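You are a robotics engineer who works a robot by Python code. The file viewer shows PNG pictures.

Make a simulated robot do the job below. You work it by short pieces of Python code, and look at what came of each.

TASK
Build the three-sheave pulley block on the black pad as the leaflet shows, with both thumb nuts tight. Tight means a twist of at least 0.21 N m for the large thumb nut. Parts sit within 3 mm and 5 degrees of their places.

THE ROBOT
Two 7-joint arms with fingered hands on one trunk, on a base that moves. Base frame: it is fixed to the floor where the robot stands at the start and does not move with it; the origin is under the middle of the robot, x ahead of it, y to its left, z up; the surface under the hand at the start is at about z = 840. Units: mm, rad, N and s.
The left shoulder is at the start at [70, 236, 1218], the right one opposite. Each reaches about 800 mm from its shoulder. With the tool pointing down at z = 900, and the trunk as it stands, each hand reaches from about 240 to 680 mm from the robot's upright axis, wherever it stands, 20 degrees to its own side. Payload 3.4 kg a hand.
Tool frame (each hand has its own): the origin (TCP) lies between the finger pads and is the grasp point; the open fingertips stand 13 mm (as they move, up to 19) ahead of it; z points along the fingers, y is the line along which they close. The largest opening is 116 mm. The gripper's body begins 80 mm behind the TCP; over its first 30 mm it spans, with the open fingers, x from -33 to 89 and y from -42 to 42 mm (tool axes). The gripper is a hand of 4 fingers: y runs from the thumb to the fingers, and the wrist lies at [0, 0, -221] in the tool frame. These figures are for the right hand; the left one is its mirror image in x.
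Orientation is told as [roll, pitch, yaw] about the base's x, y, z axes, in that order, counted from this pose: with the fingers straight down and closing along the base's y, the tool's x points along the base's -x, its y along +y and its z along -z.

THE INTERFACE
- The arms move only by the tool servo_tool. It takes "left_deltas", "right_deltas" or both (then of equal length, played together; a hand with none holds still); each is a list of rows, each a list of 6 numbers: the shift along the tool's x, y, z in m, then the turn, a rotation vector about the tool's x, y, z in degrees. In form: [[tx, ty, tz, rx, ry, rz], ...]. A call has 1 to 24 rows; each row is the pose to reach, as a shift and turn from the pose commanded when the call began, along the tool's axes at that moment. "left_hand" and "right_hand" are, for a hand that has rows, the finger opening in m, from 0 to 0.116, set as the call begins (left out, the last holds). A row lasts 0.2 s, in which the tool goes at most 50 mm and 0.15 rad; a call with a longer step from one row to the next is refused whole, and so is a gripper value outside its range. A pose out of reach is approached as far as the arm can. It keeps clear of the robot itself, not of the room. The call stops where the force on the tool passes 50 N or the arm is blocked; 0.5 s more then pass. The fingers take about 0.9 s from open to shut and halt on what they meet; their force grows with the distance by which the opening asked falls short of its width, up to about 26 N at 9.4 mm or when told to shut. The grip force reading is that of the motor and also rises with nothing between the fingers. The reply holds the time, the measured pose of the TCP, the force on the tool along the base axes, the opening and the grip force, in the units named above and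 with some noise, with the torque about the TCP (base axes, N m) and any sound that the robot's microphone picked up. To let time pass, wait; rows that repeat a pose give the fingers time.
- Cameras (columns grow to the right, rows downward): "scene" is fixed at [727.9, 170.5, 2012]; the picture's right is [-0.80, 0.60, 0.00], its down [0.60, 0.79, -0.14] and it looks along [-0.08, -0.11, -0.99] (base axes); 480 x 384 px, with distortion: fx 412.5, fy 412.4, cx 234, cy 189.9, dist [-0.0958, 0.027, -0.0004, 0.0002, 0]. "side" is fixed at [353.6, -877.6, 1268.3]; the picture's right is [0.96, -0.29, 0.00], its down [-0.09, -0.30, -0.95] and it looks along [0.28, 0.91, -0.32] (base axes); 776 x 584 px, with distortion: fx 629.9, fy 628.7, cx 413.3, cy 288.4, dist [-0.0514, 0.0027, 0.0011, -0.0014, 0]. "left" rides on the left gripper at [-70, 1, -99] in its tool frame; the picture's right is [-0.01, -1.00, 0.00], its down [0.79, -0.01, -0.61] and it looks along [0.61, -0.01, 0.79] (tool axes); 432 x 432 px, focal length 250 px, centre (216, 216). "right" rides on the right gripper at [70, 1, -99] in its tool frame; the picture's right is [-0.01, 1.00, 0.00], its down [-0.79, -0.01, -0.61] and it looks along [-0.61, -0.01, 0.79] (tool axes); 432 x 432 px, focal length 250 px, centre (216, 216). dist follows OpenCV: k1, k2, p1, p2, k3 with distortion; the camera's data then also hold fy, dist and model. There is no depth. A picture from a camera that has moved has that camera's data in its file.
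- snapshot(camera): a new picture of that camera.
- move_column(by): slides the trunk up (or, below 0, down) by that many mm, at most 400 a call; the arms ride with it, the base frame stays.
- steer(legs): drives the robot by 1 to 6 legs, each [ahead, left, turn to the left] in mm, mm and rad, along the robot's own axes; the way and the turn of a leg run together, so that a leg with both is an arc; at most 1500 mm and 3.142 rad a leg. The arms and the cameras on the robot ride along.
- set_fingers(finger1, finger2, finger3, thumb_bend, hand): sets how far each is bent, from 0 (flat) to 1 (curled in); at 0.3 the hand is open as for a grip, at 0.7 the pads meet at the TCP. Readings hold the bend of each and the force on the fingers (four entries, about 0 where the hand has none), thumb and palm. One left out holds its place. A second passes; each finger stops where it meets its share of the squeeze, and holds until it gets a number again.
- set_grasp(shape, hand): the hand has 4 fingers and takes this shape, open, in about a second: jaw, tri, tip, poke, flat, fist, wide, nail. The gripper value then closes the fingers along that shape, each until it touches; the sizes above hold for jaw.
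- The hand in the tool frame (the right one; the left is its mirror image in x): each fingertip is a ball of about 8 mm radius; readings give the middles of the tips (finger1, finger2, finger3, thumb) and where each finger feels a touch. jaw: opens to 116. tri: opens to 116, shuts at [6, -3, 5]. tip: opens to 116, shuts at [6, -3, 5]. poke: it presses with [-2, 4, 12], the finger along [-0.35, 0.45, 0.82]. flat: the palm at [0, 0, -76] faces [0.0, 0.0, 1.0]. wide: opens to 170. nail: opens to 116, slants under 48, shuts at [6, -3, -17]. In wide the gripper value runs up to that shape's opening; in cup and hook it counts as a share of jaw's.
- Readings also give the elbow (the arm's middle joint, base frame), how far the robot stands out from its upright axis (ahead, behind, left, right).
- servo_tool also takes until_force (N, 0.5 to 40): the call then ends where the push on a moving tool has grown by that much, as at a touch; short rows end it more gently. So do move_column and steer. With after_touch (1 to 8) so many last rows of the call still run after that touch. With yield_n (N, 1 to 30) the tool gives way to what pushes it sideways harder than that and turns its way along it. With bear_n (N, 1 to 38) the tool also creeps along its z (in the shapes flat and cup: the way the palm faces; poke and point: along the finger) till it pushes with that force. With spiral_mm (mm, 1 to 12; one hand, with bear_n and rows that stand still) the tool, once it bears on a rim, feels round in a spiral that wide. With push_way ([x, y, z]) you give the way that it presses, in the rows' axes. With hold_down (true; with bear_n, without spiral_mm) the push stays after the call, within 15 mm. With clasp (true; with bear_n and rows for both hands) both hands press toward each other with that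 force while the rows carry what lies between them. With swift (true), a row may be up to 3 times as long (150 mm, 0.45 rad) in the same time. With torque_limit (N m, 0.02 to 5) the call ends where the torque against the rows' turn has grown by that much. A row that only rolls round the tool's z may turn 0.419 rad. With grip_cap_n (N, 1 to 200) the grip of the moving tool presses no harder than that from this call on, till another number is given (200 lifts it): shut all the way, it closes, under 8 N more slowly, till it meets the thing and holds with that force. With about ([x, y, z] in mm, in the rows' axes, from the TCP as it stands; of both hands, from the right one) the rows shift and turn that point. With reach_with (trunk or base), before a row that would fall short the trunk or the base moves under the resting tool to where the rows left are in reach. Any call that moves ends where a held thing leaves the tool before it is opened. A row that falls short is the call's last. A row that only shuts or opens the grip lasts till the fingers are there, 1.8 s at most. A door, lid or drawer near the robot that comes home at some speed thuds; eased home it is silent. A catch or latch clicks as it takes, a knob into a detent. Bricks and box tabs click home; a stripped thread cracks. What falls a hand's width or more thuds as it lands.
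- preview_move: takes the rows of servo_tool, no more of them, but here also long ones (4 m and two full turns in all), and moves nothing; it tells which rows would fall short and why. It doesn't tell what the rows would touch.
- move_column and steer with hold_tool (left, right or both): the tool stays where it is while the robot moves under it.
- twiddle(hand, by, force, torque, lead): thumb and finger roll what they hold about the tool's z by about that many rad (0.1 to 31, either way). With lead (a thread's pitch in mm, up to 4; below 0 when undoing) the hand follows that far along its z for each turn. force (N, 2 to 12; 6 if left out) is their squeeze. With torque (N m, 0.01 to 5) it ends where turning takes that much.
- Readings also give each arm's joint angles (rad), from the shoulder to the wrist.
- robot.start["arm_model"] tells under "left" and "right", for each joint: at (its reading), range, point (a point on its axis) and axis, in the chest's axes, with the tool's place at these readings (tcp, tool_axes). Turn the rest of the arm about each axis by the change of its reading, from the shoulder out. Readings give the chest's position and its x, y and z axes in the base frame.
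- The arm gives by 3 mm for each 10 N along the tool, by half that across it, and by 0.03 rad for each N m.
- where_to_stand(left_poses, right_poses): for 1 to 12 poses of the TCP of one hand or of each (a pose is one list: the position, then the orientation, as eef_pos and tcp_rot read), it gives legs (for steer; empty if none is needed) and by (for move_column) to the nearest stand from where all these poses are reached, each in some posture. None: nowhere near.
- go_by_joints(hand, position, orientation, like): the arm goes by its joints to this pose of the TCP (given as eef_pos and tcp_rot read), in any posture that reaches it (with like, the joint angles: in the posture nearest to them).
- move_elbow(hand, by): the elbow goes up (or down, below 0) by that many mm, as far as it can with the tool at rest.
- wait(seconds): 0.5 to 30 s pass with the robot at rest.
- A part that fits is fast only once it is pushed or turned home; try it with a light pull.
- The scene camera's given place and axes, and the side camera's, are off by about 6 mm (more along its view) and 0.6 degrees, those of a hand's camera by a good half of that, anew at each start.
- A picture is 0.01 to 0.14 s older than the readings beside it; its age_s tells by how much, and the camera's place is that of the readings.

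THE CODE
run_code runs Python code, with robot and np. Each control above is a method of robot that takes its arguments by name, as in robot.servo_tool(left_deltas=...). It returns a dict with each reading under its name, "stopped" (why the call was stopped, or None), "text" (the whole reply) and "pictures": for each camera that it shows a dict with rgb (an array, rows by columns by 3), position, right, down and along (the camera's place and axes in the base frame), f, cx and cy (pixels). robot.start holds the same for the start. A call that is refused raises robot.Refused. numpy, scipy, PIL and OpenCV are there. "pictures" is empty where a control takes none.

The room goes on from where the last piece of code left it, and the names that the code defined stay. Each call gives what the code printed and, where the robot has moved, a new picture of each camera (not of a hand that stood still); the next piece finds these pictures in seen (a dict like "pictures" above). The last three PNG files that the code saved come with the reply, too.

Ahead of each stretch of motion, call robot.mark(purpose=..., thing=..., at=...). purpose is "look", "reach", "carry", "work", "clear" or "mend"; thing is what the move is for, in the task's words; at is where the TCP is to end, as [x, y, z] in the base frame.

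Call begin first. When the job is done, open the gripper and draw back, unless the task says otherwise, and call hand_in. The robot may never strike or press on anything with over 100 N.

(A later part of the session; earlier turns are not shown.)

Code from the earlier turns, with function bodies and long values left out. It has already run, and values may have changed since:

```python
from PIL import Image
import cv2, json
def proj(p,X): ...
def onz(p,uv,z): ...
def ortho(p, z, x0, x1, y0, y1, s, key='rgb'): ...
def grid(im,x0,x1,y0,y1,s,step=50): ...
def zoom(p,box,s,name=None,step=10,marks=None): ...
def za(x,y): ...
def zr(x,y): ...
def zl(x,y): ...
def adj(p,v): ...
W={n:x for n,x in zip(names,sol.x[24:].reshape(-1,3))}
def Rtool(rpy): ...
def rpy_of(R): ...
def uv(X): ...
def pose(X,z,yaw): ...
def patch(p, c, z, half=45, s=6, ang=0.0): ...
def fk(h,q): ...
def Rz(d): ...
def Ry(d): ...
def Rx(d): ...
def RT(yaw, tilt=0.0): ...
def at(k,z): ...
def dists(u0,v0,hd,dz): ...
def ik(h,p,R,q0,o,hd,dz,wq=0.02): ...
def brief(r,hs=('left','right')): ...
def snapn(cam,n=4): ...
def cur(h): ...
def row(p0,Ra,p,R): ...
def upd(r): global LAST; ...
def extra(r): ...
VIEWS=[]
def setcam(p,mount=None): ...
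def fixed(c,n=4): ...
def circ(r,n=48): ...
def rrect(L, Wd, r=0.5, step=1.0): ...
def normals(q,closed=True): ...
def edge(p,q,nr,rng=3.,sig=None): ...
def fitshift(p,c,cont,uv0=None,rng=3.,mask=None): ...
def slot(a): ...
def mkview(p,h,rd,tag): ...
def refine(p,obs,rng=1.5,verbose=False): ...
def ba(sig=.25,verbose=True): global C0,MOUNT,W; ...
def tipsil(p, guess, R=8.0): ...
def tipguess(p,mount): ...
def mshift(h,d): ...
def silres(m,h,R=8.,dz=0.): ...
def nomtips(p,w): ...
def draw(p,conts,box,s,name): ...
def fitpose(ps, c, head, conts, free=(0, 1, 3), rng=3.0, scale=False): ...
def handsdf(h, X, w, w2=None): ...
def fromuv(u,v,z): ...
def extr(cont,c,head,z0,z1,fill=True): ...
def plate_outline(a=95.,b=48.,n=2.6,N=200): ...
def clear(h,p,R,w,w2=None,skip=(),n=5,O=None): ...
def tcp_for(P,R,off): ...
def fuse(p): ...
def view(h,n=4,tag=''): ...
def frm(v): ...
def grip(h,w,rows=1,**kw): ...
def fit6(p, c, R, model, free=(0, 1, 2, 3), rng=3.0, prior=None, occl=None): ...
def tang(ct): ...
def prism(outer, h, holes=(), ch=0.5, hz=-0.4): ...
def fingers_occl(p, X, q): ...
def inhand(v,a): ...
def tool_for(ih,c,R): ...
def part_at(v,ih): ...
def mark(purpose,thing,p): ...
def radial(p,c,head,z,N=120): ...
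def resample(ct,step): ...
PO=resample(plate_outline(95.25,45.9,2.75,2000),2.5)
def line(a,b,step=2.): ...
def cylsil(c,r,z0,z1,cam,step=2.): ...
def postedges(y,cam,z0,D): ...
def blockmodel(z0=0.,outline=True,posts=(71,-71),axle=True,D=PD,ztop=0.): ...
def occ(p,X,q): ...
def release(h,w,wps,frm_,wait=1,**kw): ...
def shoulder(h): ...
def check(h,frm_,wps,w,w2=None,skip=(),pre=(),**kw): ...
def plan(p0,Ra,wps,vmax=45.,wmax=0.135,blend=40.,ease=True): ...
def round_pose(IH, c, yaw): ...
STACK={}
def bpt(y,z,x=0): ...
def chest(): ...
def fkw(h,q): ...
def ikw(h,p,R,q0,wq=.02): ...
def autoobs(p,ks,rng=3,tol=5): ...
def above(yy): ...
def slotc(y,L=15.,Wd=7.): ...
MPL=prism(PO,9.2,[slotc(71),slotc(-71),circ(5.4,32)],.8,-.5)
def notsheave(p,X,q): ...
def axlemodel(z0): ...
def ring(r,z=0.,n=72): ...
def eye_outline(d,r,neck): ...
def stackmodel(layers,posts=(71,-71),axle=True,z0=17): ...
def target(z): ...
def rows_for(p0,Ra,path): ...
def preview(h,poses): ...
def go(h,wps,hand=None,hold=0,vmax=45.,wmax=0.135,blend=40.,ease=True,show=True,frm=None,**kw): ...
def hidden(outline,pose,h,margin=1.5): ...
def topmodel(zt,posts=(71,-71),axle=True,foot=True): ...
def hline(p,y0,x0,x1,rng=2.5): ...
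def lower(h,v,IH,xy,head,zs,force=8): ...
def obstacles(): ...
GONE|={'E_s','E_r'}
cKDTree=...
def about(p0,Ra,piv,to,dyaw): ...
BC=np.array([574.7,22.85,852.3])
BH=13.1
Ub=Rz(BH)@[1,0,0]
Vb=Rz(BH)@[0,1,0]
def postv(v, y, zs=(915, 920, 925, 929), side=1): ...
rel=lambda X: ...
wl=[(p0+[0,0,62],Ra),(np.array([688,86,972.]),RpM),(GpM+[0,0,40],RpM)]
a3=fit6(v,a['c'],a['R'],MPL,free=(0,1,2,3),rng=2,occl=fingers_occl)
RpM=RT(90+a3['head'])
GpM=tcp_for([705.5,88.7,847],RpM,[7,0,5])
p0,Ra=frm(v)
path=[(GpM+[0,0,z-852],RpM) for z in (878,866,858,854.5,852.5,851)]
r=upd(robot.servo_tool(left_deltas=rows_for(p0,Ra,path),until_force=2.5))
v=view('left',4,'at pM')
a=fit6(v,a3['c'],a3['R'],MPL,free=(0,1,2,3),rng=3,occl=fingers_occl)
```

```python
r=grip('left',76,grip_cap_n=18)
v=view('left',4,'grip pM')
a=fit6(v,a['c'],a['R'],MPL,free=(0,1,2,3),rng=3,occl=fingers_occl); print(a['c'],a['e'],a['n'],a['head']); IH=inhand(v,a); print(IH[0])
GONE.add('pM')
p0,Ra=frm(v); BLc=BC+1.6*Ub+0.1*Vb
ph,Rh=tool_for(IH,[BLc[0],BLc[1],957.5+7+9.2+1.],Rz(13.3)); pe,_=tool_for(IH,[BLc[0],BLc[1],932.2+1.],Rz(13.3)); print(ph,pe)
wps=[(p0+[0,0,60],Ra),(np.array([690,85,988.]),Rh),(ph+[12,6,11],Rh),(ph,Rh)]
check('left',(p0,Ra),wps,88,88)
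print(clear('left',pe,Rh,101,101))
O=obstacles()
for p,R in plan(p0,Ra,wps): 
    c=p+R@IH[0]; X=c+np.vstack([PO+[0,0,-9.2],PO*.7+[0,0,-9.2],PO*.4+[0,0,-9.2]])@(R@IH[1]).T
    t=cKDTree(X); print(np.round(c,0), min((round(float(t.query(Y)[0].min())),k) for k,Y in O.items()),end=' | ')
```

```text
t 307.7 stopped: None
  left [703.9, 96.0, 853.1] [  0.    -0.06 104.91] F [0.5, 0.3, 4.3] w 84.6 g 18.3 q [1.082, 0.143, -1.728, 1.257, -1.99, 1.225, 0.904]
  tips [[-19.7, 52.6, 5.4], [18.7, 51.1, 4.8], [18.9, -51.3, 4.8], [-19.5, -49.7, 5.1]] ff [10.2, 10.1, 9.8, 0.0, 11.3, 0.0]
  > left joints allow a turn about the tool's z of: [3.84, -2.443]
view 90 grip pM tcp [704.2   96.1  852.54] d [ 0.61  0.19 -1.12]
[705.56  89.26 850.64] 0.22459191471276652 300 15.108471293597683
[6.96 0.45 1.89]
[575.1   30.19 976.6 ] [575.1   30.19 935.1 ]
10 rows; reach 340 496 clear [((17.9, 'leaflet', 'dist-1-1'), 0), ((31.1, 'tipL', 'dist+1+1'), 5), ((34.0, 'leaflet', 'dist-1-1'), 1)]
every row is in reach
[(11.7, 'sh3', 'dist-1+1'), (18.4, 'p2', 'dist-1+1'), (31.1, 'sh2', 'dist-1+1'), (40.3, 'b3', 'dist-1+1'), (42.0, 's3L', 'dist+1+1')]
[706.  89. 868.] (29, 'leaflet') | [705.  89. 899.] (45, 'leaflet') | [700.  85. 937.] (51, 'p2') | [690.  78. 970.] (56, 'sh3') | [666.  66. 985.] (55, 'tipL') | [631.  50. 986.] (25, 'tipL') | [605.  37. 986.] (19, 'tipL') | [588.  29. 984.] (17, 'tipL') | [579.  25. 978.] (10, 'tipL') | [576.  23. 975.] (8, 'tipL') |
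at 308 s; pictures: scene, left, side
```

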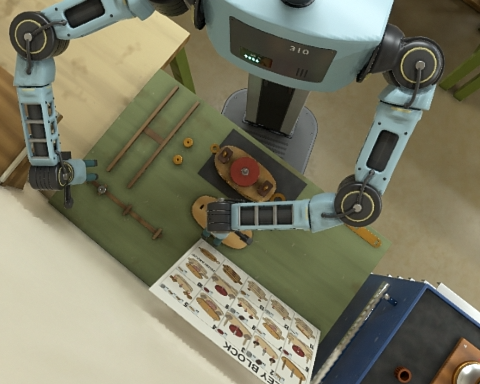

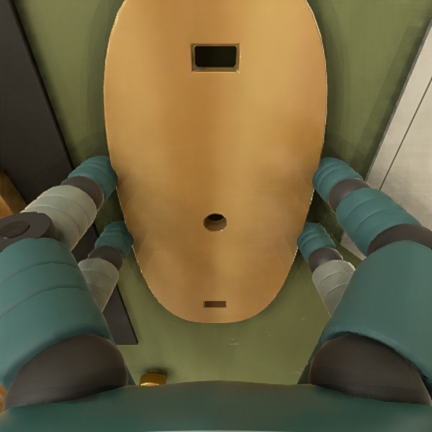

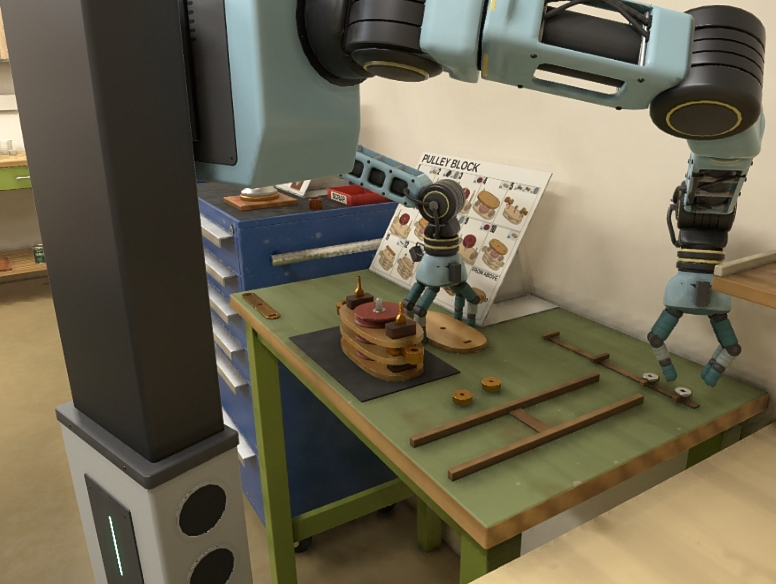

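```python
vv=VIEWS[87]
ims=[zoom(vv,(190,15,245,80),8,None,step=5),zoom(vv,(185,300,240,365),8,None,step=5)]; Image.fromarray(np.hstack(ims)).save('a.png')
b=fit6(vv,BLc,Rz(BH),topmodel(71,posts=(-71,),axle=False),free=(0,),rng=3)
print(b['c'],b['n'],b['e'])
```

```text
[575.27  23.31 852.3 ] 99 0.2409545013342793
at 308 s; pictures: a.png
```

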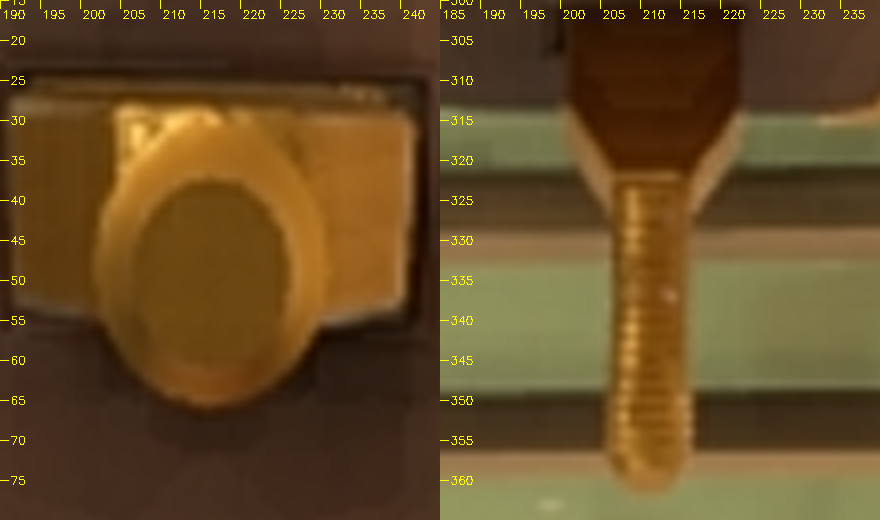

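```python
A=onz(vv,[216.3,49.3],957.3); B=onz(vv,[211.05,359.7],957.3); hb=np.degrees(np.arctan2(*(A-B)[1::-1]))-90; print(A,B,np.linalg.norm(A-B),hb)
cL=A-71*(Rz(hb)@[0,1,0]); print(cL)
ph,Rh=tool_for(IH,[cL[0],cL[1],957.5+7+9.2+1.],Rz(hb)); pe,_=tool_for(IH,[cL[0],cL[1],932.2+1.],Rz(hb))
wps=[(p0+[0,0,60],Ra),(np.array([690,85,988.]),Rh),(ph+[10,5,12],Rh),(ph,Rh)]
mark('carry','cheek plate',pe)
r=go('left',wps,frm=(p0,Ra),hold=3)
v=view('left',4,'pM hover')
c,R=part_at(v,IH)
a=fit6(v,c,R,MPL,free=(0,1,2,3,4,5),rng=3,prior=[2,2,1,3,2,2],occl=fingers_occl); print(c,a['c'],a['x'],a['e'],a['n'],a['head'])
zoom(v,(175,30,260,85),11,'a.png',step=5);
zoom(v,(190,285,240,325),12,'b.png',step=5);
```

```text
[560.22  92.18 957.3 ] [591.5  -46.24 957.3 ] 141.91107522275354 12.732046698034978
[575.87  22.93 957.3 ]
t 310.5 stopped: None
  left [571.8, 29.5, 974.8] [ -0.17   0.06 102.44] F [0.7, 0.3, -1.3] w 83.2 g 17.7 q [1.227, 0.377, -1.714, 2.11, -1.988, 1.508, 1.403]
  err [-3.   -0.31 -1.8 ] [-0.1  -0.23 -0.08]
view 91 pM hover tcp [573.08  29.74 974.76] d [ 2.56  0.48 -0.09]
[574.15  22.84 972.87] [573.95  22.52 972.84] [-0.2  -0.33 -0.03  0.06  0.4   0.45] 0.2883824050197098 294 12.737398242735694
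at 311 s; pictures: scene, left, side, a.png, b.png
```

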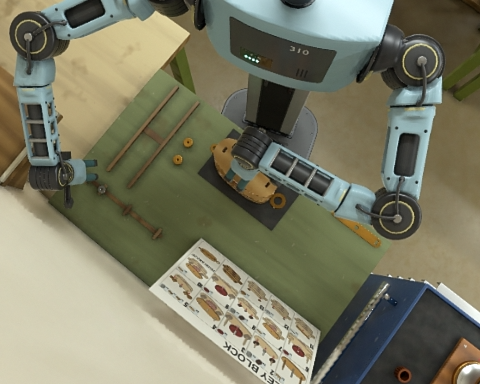

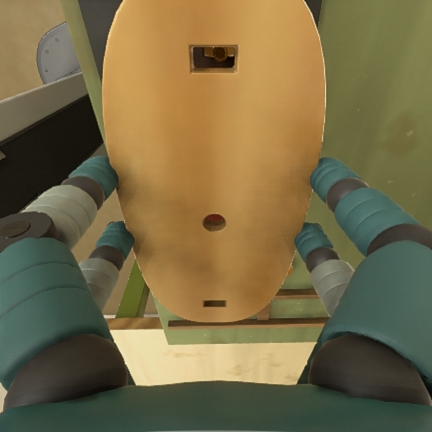

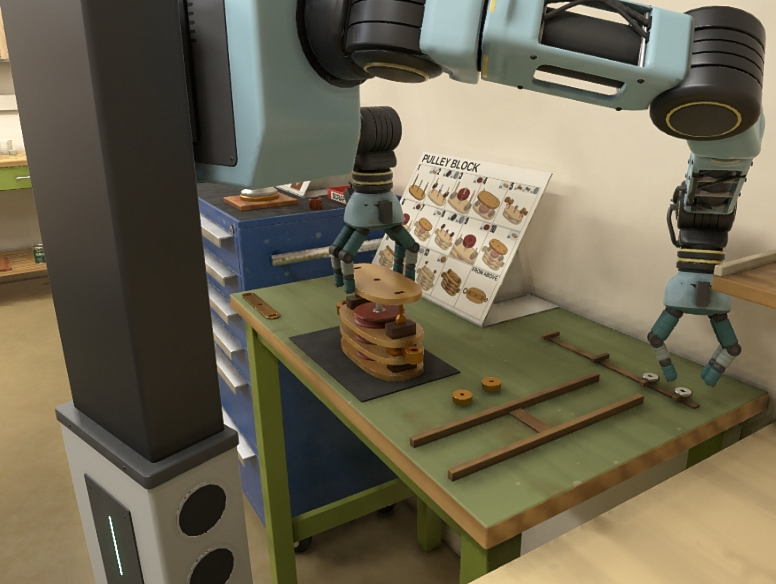

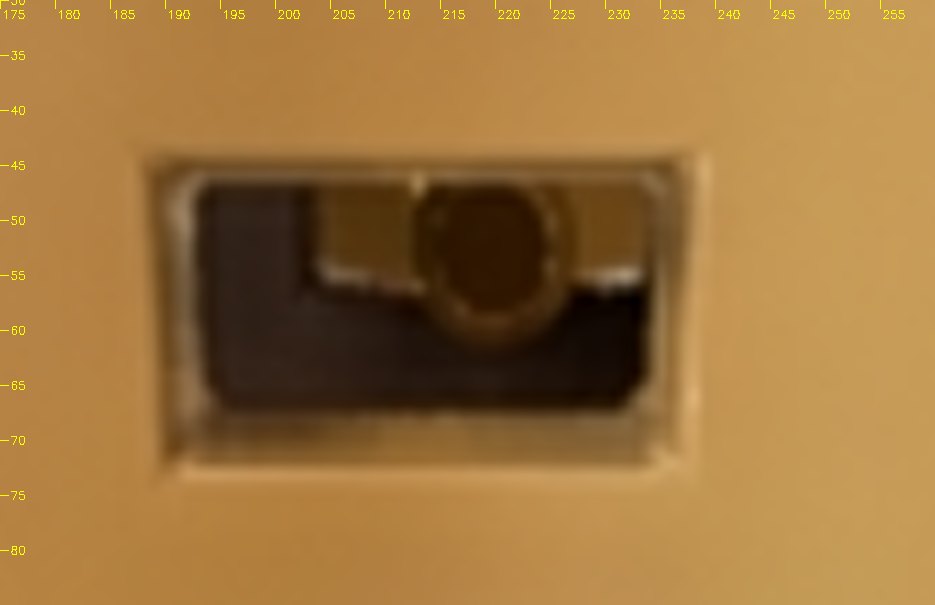

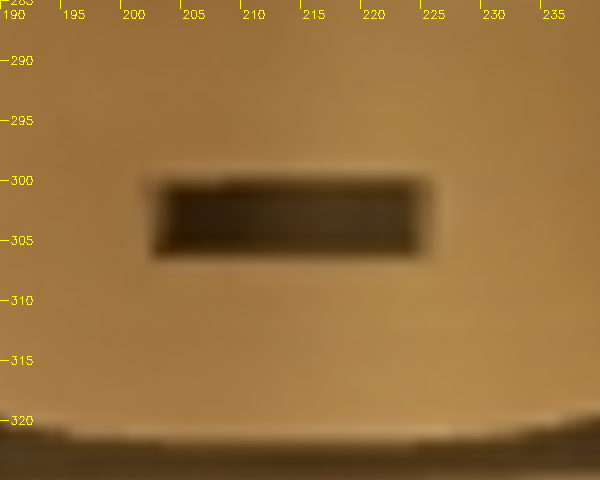

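```python
zt=a['c'][2]-1.2
st=onz(v,[219.7,52.3],957.3); sl=(onz(v,[213.3,44.6],zt)+onz(v,[213.3,72.4],zt))/2; sb=onz(v,[213.4,67.3],zt-9.2)+3.6*Vb
B=onz(v,[214.0,303.1],zt); hp=np.degrees(np.arctan2(*(sl-B)[1::-1]))-90
print(rel(st),rel(sl),rel(sb),hp,np.linalg.norm(sl-B), np.linalg.norm(onz(v,[213.3,44.6],zt)-onz(v,[213.3,72.4],zt)))
print('cmd-meas',(ph-v['tp'])@Ub,(ph-v['tp'])@Vb)
```

```text
[1.66 0.02] [-0.73 -0.75] [-0.76 -0.71] 12.807199720630209 141.91119492962255 7.985657677180579
cmd-meas 1.6924249940079723 -0.31581128323618063
at 311 s; pictures: none, as the robot has not moved
```

```python
p0,Ra=frm(v); d=2.0*Ub+0.6*Vb
path=[(p0+d+[0,0,z],Ra) for z in (-1,-2.8,-2.8)]
r=upd(robot.servo_tool(left_deltas=rows_for(p0,Ra,path))); brief(r,['left'])
v=view('left',4,'pM low hover')
zoom(v,(175,30,260,85),11,'a.png',step=5);
```

```text
t 311.3 stopped: None
  left [574.4, 30.5, 972.7] [ -0.17   0.06 102.56] F [-0.7, -0.5, -0.7] w 83.2 g 17.6 q [1.225, 0.379, -1.717, 2.1, -1.991, 1.503, 1.395]
view 92 pM low hover tcp [574.3   31.07 972.74] d [-0.21  1.13  0.08]
at 311 s; pictures: scene, side, a.png
```

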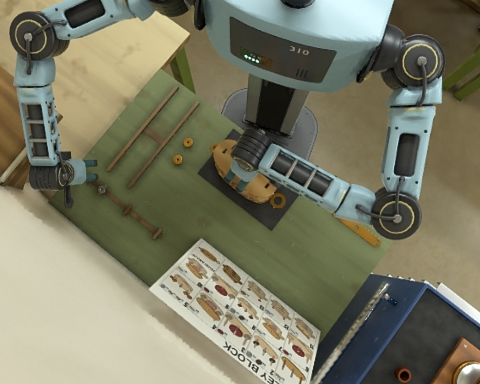

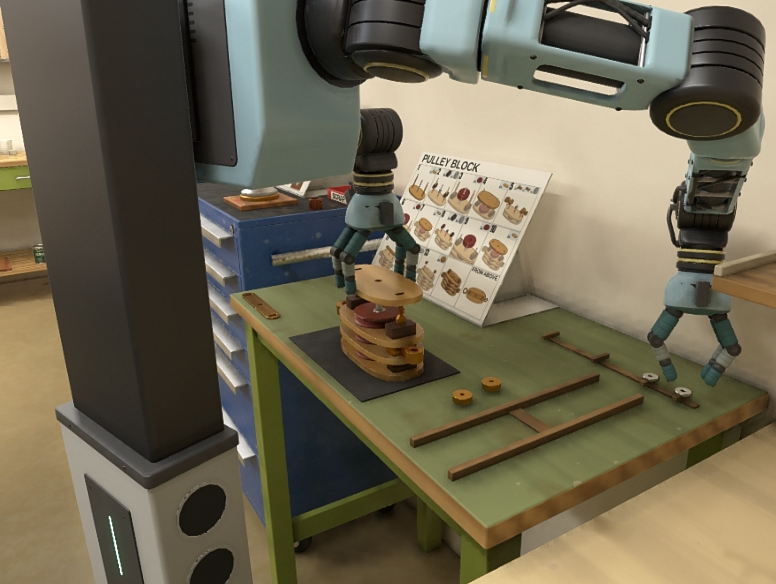

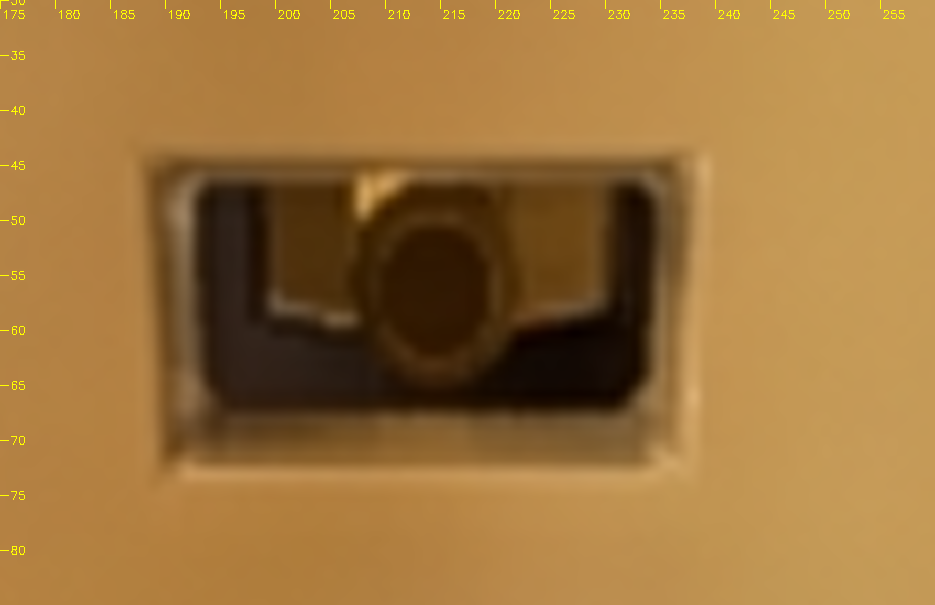

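```python
p0,Ra=frm(v); c,R=part_at(v,IH); zt=c[2]-1.2; zb=zt-9.2
st=onz(v,[214.4,56.5],957.3); sl=(onz(v,[213.3,44.6],zt)+onz(v,[213.3,72.4],zt))/2; print(zb,rel(st)-rel(sl))
d=0.4*Ub+((st-sl)@Vb)*0.7*Vb
path=[(p0+[d[0],d[1],z-zb],Ra) for z in (958.8,956.5,953,946,941,937,933,929,925,922.5,920.3)]
r=upd(robot.servo_tool(left_deltas=rows_for(p0,Ra,path),until_force=8)); brief(r,['left']); extra(r)
v=view('left',4,'pM down'); c,R=part_at(v,IH); print(c)
s=fixed('side'); zoom(s,(320,260,440,390),7,'c.png');
```

```text
960.4547321455365 [ 0.36 -0.4 ]
t 314.4 stopped: stopped in row 11 (left hand): the force on the tool changed by as much as was asked; the commanded pose now lies on the row's line, as far along as the tool got
  left [574.5, 29.9, 936.5] [ -0.17   0.06 102.44] F [0.2, 0.1, -1.4] w 83.1 g 18.3 q [1.168, 0.365, -1.777, 2.03, -2.072, 1.438, 1.372]
  > left joints allow a turn about the tool's z of: [4.538, -2.269]
  > stopped in row 11 (left hand): the force on the tool changed by as much as was asked; the commanded pose now lies on the row's line, as far along as the tool got
view 93 pM down tcp [575.31  30.7  936.4 ] d [ 1.62  1.59 -0.21]
[576.38  23.8  934.51]
at 314 s; pictures: scene, left, side, c.png
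```

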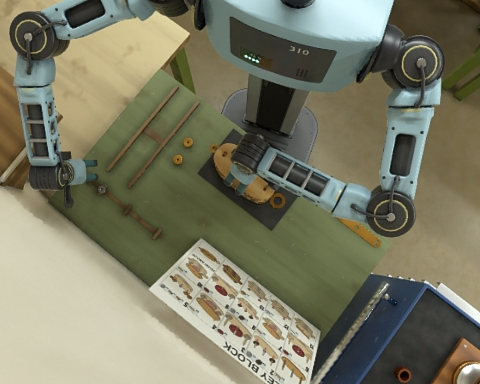

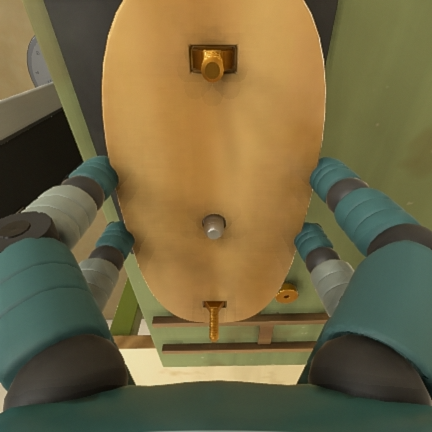

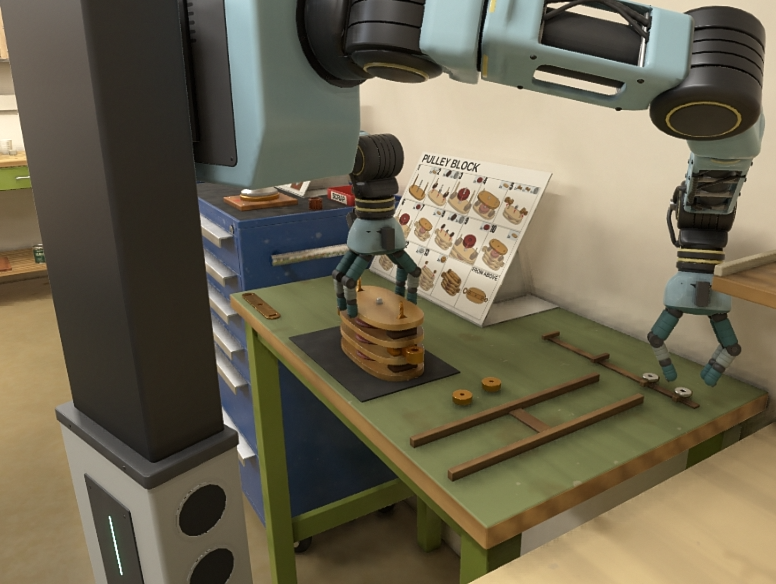

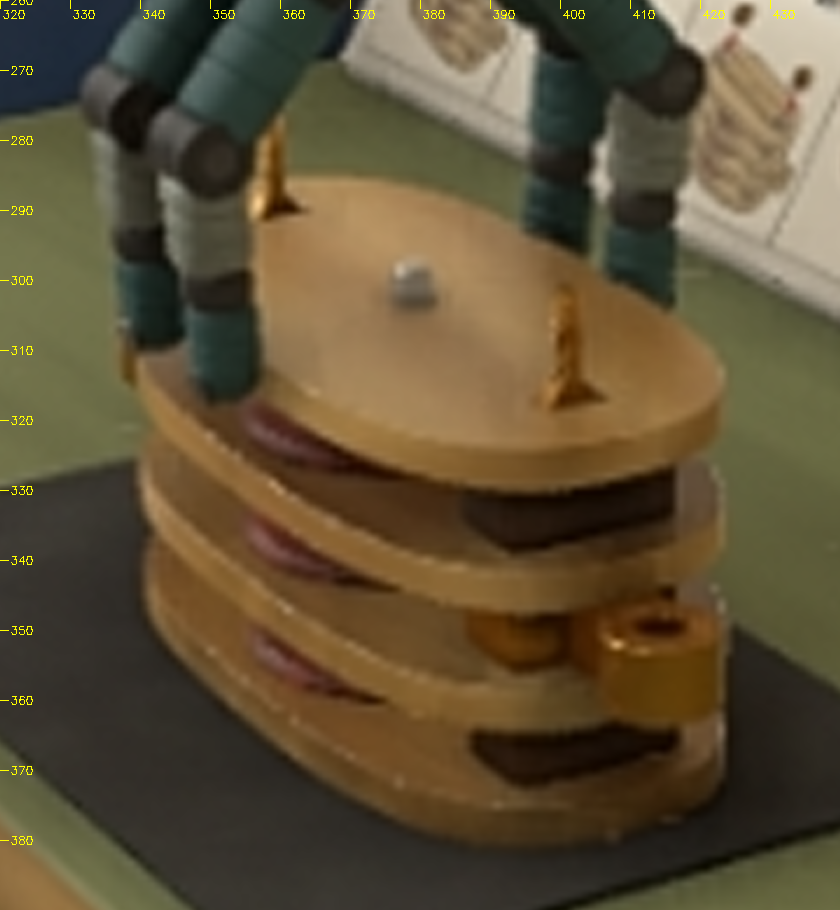

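```python
STACK['p3']=lambda:extr(PO,BC,BH,922.9,932.1)
print(uv(W['st_c']),uv(W['tab_nl']),uv(W['st_l']),uv(W['st_r']))
s=fixed('side'); zoom(s,(220,275,310,335),10,'a.png');
zoom(VIEWS[69],(245,330,315,410),10,'b.png');
for q in ([240,312],[262,338]): print(uv(onz(s,q,840)))
p0,Ra=frm(v); Rst=RT(105); Gst=tcp_for([410.6,331,845],Rst,[4,0,5])
w1=[(p0+[0,0,52],Ra)]; w2=[(np.array([500,190,985.]),Rst),(np.array([420,318,925.]),Rst),(Gst+[0,0,38],Rst)]
check('left',(p0,Ra),w1+w2,116,116,skip=('p3',))
print(clear('left',p0,Ra,116,116))
```

```text
[480.6  214.36 843.48] [452.33 322.82 838.8 ] [480.38 285.39 843.48] [480.96 143.5  843.47]
[436.2 200.8 840. ]
[428.91  54.2  840.  ]
13 rows; reach 276 347 clear [((30.5, 'sh3', 'dist-1+1'), 0), ((32.3, 'cabinet', 'cam'), 12), ((35.1, 'cabinet', 'cam'), 11)]
every row is in reach
[(9.5, 'p3', 'dist-1+1'), (18.7, 'sh3', 'dist-1+1'), (23.1, 'p2', 'dist+1+1'), (35.8, 'sh2', 'dist-1+1'), (46.7, 's3L', 'dist+1+1')]
at 314 s; pictures: scene, side, a.png, b.png
```

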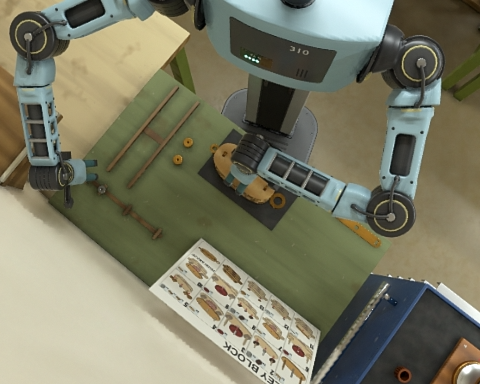

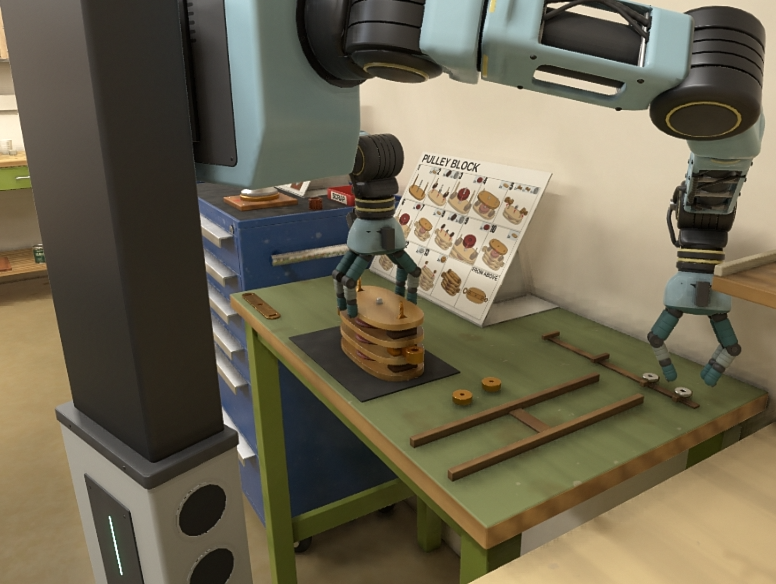

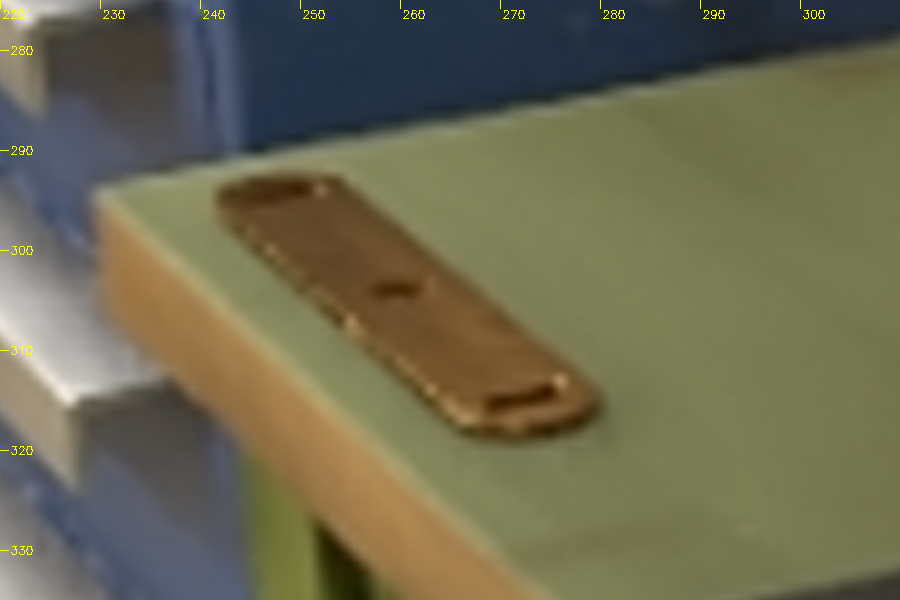

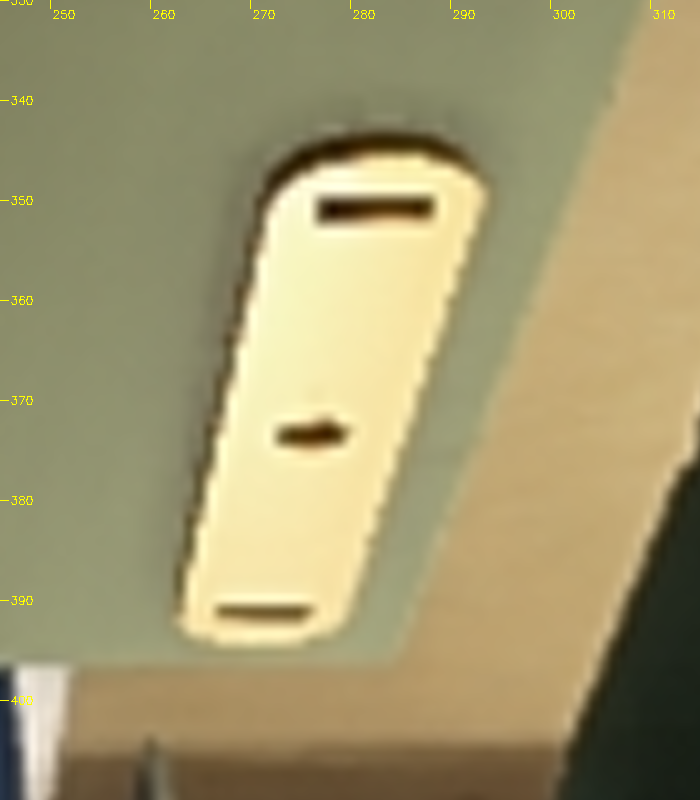

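```python
mark('clear','cheek plate',w1[0][0])
r=upd(robot.set_grasp(shape='nail',hand='left')); brief(r,['left']); print(r['left_fingertips'])
if not r['stopped']:
    mark('reach','brass strap',Gst)
    w1=[(p0+[0,0,56],Ra)]
    path=plan(p0,Ra,w1+w2,blend=25)
    # rise with the fingers wide, narrow them once clear of the block
    r=upd(robot.servo_tool(left_deltas=rows_for(p0,Ra,path[:3]))); brief(r,['left'])
    r=upd(robot.servo_tool(left_deltas=rows_for(*path[2],path[3:]+[path[-1]]*3),left_hand=.040)); brief(r,['left']); print(r['left_fingertips'])
    v=view('left',4,'pre strap')
    s=fixed('side'); zoom(s,(200,200,330,340),7,'a.png');
```

```text
t 315.4 stopped: None
  left [575.0, 30.9, 934.8] [ -0.17   0.06 102.56] F [0.1, 0.6, 0.0] w 114.4 g 0.2 q [1.168, 0.365, -1.777, 2.025, -2.072, 1.436, 1.37]
[[-19.7, 64.7, 4.8], [19.5, 63.7, 4.6], [19.5, -64.1, 4.9], [-19.0, -65.4, 5.3]]
t 316.6 stopped: None
  left [557.0, 70.1, 989.9] [  0.    -0.11 103.08] F [-0.2, 0.0, -0.6] w 115.4 g 0.1 q [1.253, 0.541, -1.688, 2.21, -1.96, 1.515, 1.34]
t 319.7 stopped: None
  left [408.7, 336.5, 887.7] [  0.17  -0.11 105.08] F [0.9, -0.6, -0.4] w 39.1 g 0.1 q [1.07, 1.449, -1.785, 2.066, -2.019, 0.995, 0.442]
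[[-19.5, 25.5, -16.6], [18.3, 26.1, -16.6], [18.5, -26.1, -16.1], [-19.0, -25.2, -16.3]]
view 94 pre strap tcp [409.97 336.14 887.49] d [ 2.53 -0.71 -0.43]
at 320 s; pictures: scene, left, side, a.png
```

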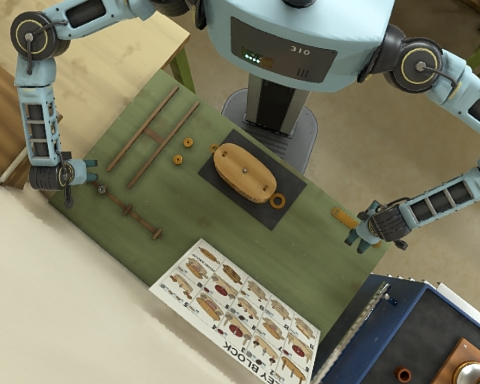

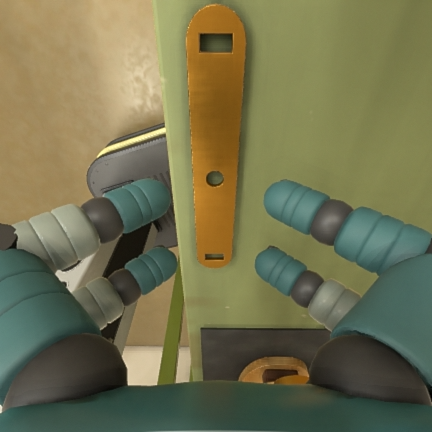

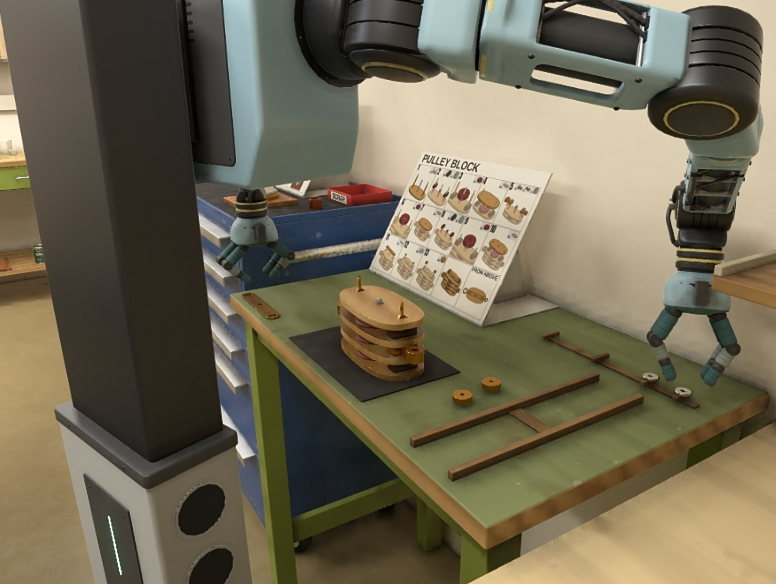

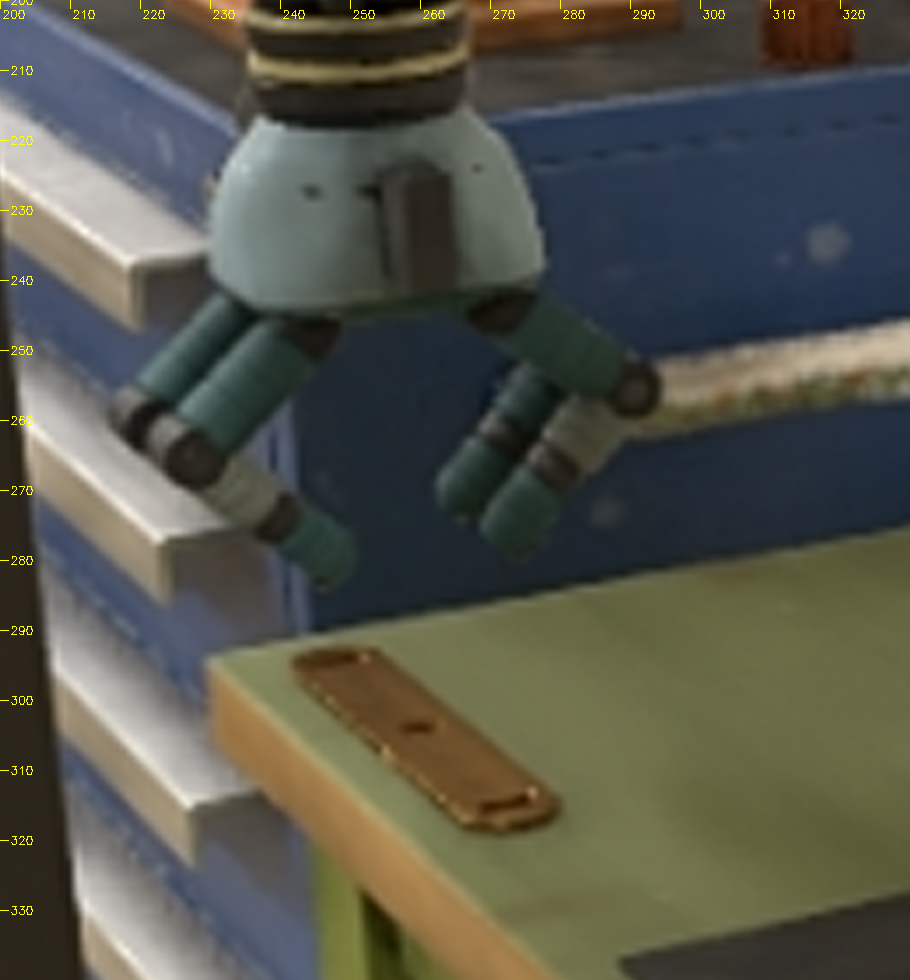

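```python
for nm,q in dict(top=[215.5,3.5],bot=[214,268.5],l1=[187,50],r1=[246,50],l2=[196.5,250],r2=[233.5,250],slot=[215.7,43],hole=[214.7,178],slot2=[214,256.6]).items(): print(nm,uv(onz(v,q,843)))
for q in ([156,20],[169,150],[187,320]): print('edge',uv(onz(v,q,840)))
zoom(v,(150,0,280,130),7,'a.png');zoom(v,(150,150,290,290),6.5,'b.png');
```

```text
top [481.   299.72 843.  ]
bot [481.88 129.14 843.  ]
l1 [467.8  282.83 843.  ]
r1 [495.55 283.22 843.  ]
l2 [467.85 150.81 843.  ]
r2 [497.08 151.25 843.  ]
slot [481.27 285.73 843.  ]
hole [481.55 215.14 843.  ]
slot2 [481.75 143.54 843.  ]
edge [454.1 293.8 840. ]
edge [453.82 232.11 840.  ]
edge [454.03  43.62 840.  ]
at 320 s; pictures: a.png, b.png
```

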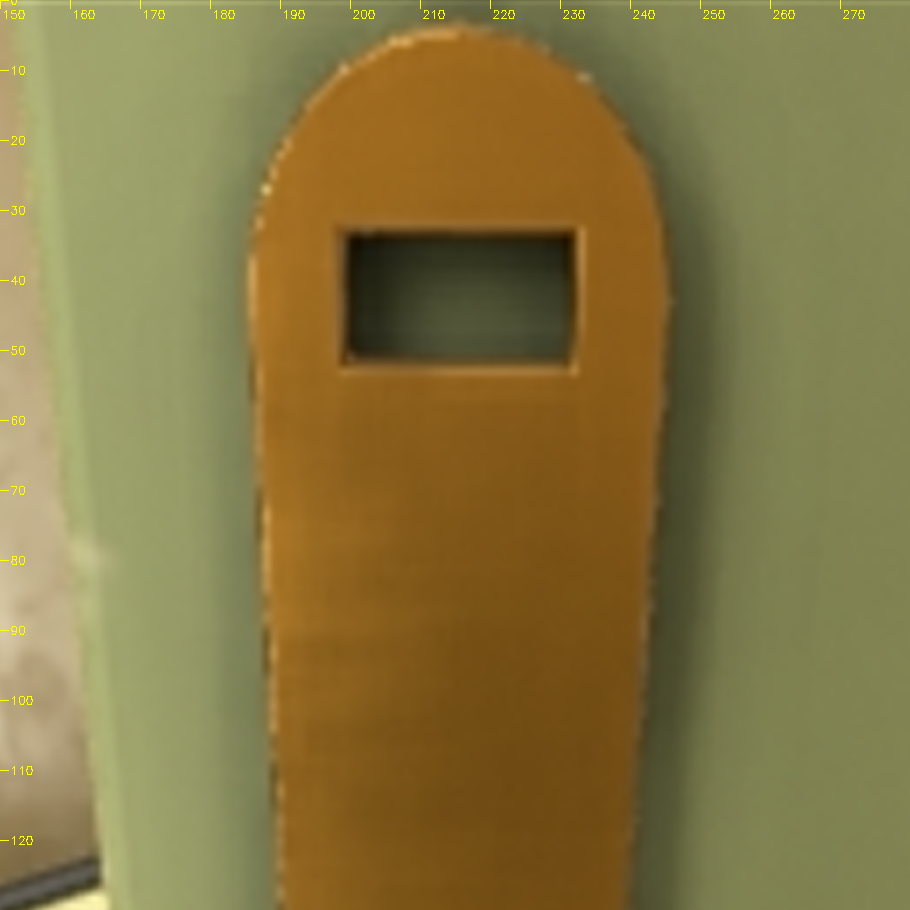

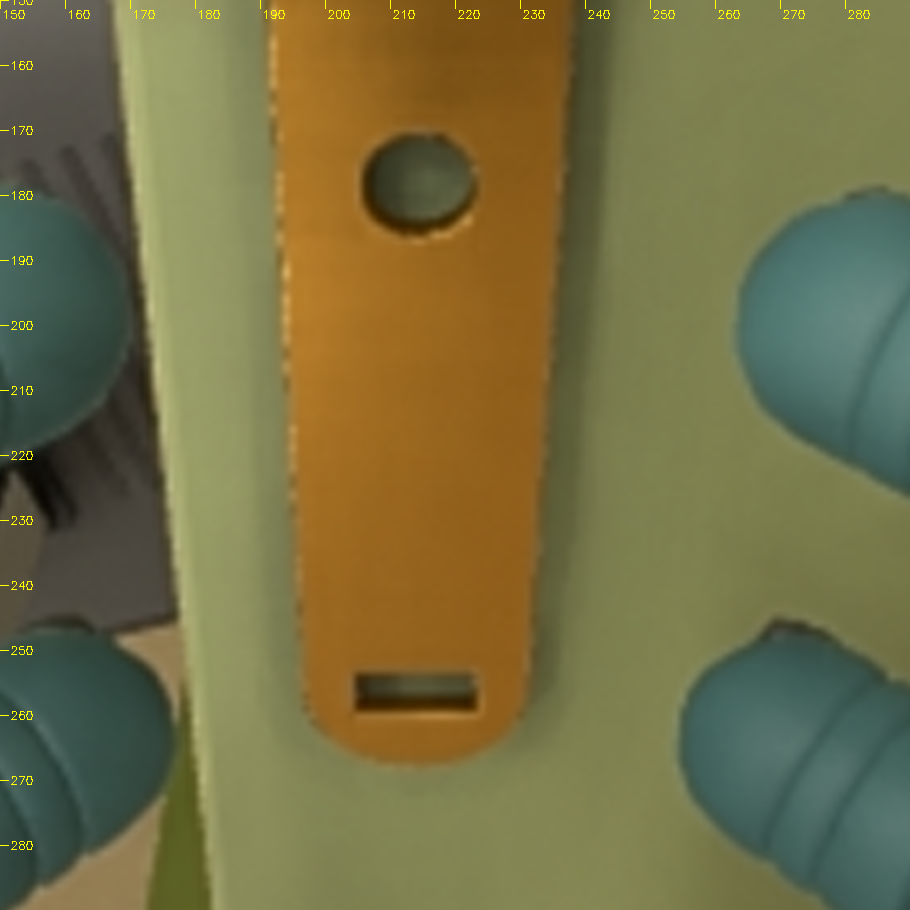

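```python
STO=rrect(28,170,13.99,1.5)
MST=prism(STO,3,holes=[slotc(71,15.8,7.4),slotc(-71,15.8,7.4),circ(5.8,30)],ch=.4,hz=-.2)
def notteal(p,X,q):
    im=p['f32']; m=((im[...,2]>im[...,0]+4)).astype(np.uint8); m=cv2.dilate(m,np.ones((7,7),np.uint8)); qi=np.clip(np.round(q).astype(int),0,431); return 1.-m[qi[:,1],qi[:,0]]
a=fit6(v,fromuv(481.5,214.7,843),Rz(15),MST,free=(0,1,2,3),rng=3,occl=notteal); print(a['c'],uv(a['c']),a['head'],a['e'],a['n'])
Rst=RT(90+a['head']); Gst=np.r_[(a['c']+Rz(a['head'])@[0.4,3,0])[:2],832]
mark('reach','brass strap',Gst)
p0,Ra=frm(v)
path=[(np.r_[Gst[:2],z],Rst) for z in (876,862,850,841,837,837)]
r=upd(robot.servo_tool(left_deltas=rows_for(p0,Ra,path),left_hand=.036)); brief(r,['left']); print(r['left_fingertips'])
v=view('left',4,'over strap')
a=fit6(v,a['c'],a['R'],MST,free=(0,1,2,3),rng=4,occl=notteal); print(a['c'],uv(a['c']),a['head'],a['e'],a['n'],inhand(v,a)[0])
s=fixed('side'); zoom(s,(210,250,310,340),9,'a.png');
```

```text
[410.42 330.85 843.34] [481.39 214.86 843.34] 15.00803106044624 0.19777041326697692 407
t 321.2 stopped: None
  left [409.8, 331.1, 837.3] [ -0.52   0.   105.08] F [0.5, 0.2, -0.1] w 35.7 g 0.0 q [1.101, 1.33, -1.955, 1.939, -2.084, 0.852, 0.511]
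[[-18.4, 25.0, -17.4], [19.4, 24.0, -17.0], [18.9, -24.8, -16.9], [-19.1, -25.1, -17.2]]
view 95 over strap tcp [410.58 332.77 837.26] d [ 1.56  3.33 -0.08]
[409.72 331.47 843.34] [480.88 215.64 843.34] 15.078779723102473 0.2401886561522567 388 [ 1.03  1.12 -6.09]
at 321 s; pictures: scene, left, side, a.png
```

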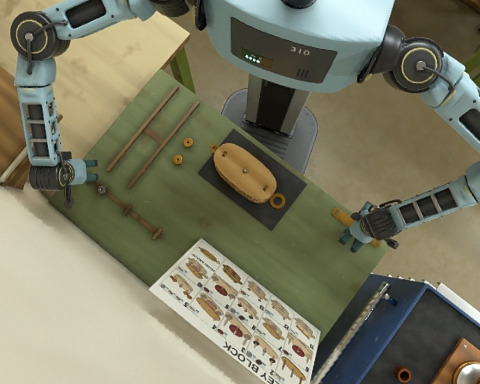

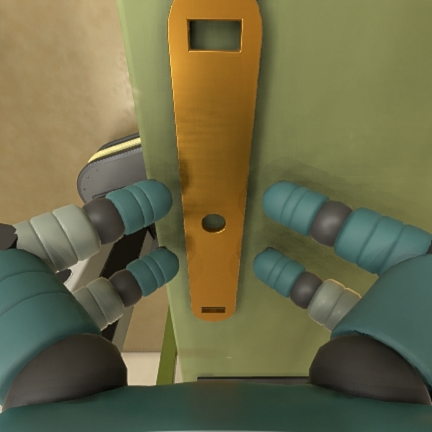

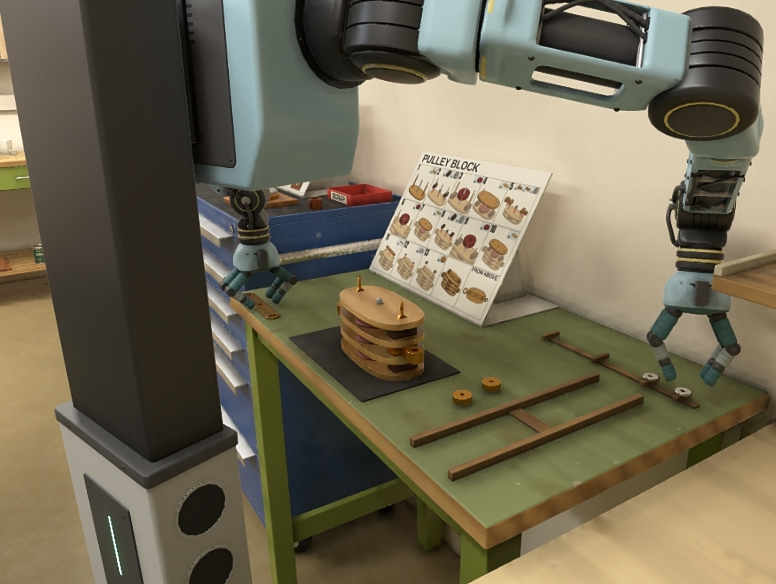

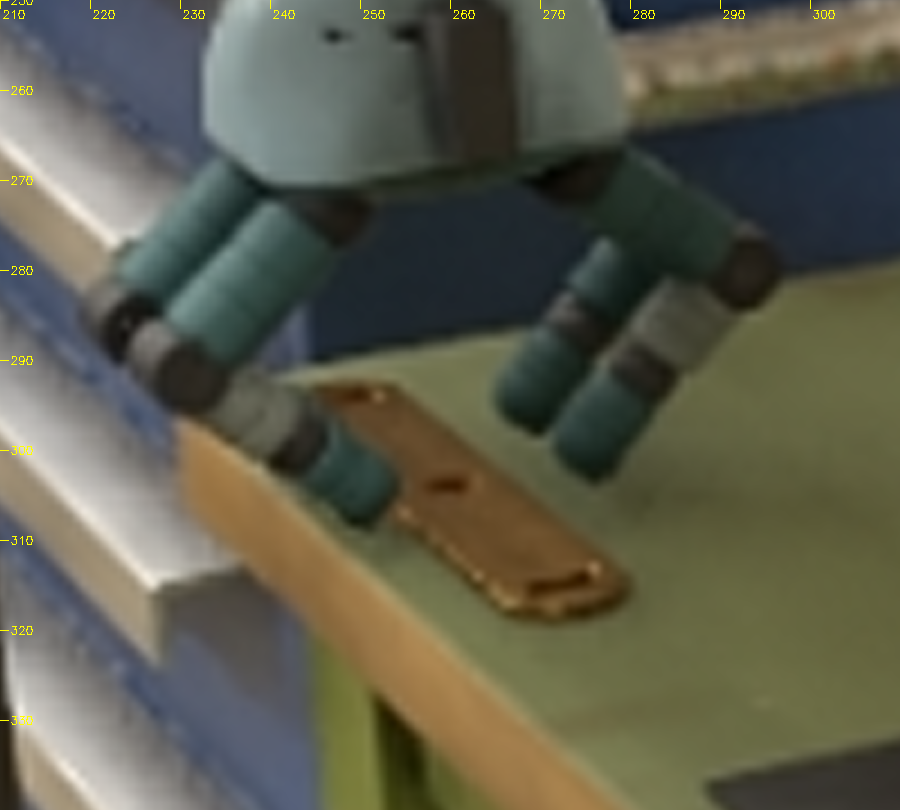

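```python
r=upd(robot.servo_tool(left_deltas=[[0,0,z/1000,0,0,0] for z in (3,5,6.5,8,9.5)],until_force=3)); brief(r,['left']); extra(r); print(r['left_fingertips'],r['left_finger forces'])
if r['stopped']:
    r=upd(robot.servo_tool(left_deltas=[[0,0,0,0,0,0]]*1,left_hand=0.,grip_cap_n=5,bear_n=3)); brief(r,['left']); extra(r); print(r['left_fingertips'],r['left_finger forces'],r.get('left_touch'))
v=view('left',4,'grip strap')
s=fixed('side'); zoom(s,(210,250,310,340),9,'a.png');
```

```text
t 322.5 stopped: stopped in row 4 (left hand): the force on the tool changed by as much as was asked; the commanded pose now lies on the row's line, as far along as the tool got
  left [410.5, 331.9, 833.3] [ -0.4   0.  105.2] F [-0.8, 0.2, 1.3] w 35.4 g 0.0 q [1.091, 1.316, -1.955, 1.923, -2.087, 0.841, 0.513]
  > left joints allow a turn about the tool's z of: [3.665, -2.443]
  > stopped in row 4 (left hand): the force on the tool changed by as much as was asked; the commanded pose now lies on the row's line, as far along as the tool got
[[-18.4, 25.0, -17.4], [19.4, 24.0, -17.0], [18.9, -24.8, -16.9], [-19.1, -25.1, -17.2]] [0.6, 0.8, 0.1, 0.0, 0.0, 0.1]
t 323.9 stopped: None
  left [410.8, 332.7, 833.2] [ -0.46   0.   105.14] F [0.3, 0.3, 3.7] w 18.6 g 5.5 q [1.093, 1.319, -1.953, 1.925, -2.084, 0.841, 0.511]
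  > left joints allow a turn about the tool's z of: [3.665, -2.443]
[[-18.5, 17.7, -18.4], [19.3, 18.9, -18.1], [19.0, -13.9, -16.4], [-18.0, -17.1, -17.8]] [1.7, 3.0, 6.6, 0.0, 0.1, 0.1] [[-15.4, 16.3, -8.3], [20.1, 15.9, -9.2], [17.0, -12.2, -9.0], None]
view 96 grip strap tcp [411.42 332.9  833.23] d [1.25 0.4  0.06]
at 324 s; pictures: scene, left, side, a.png
```

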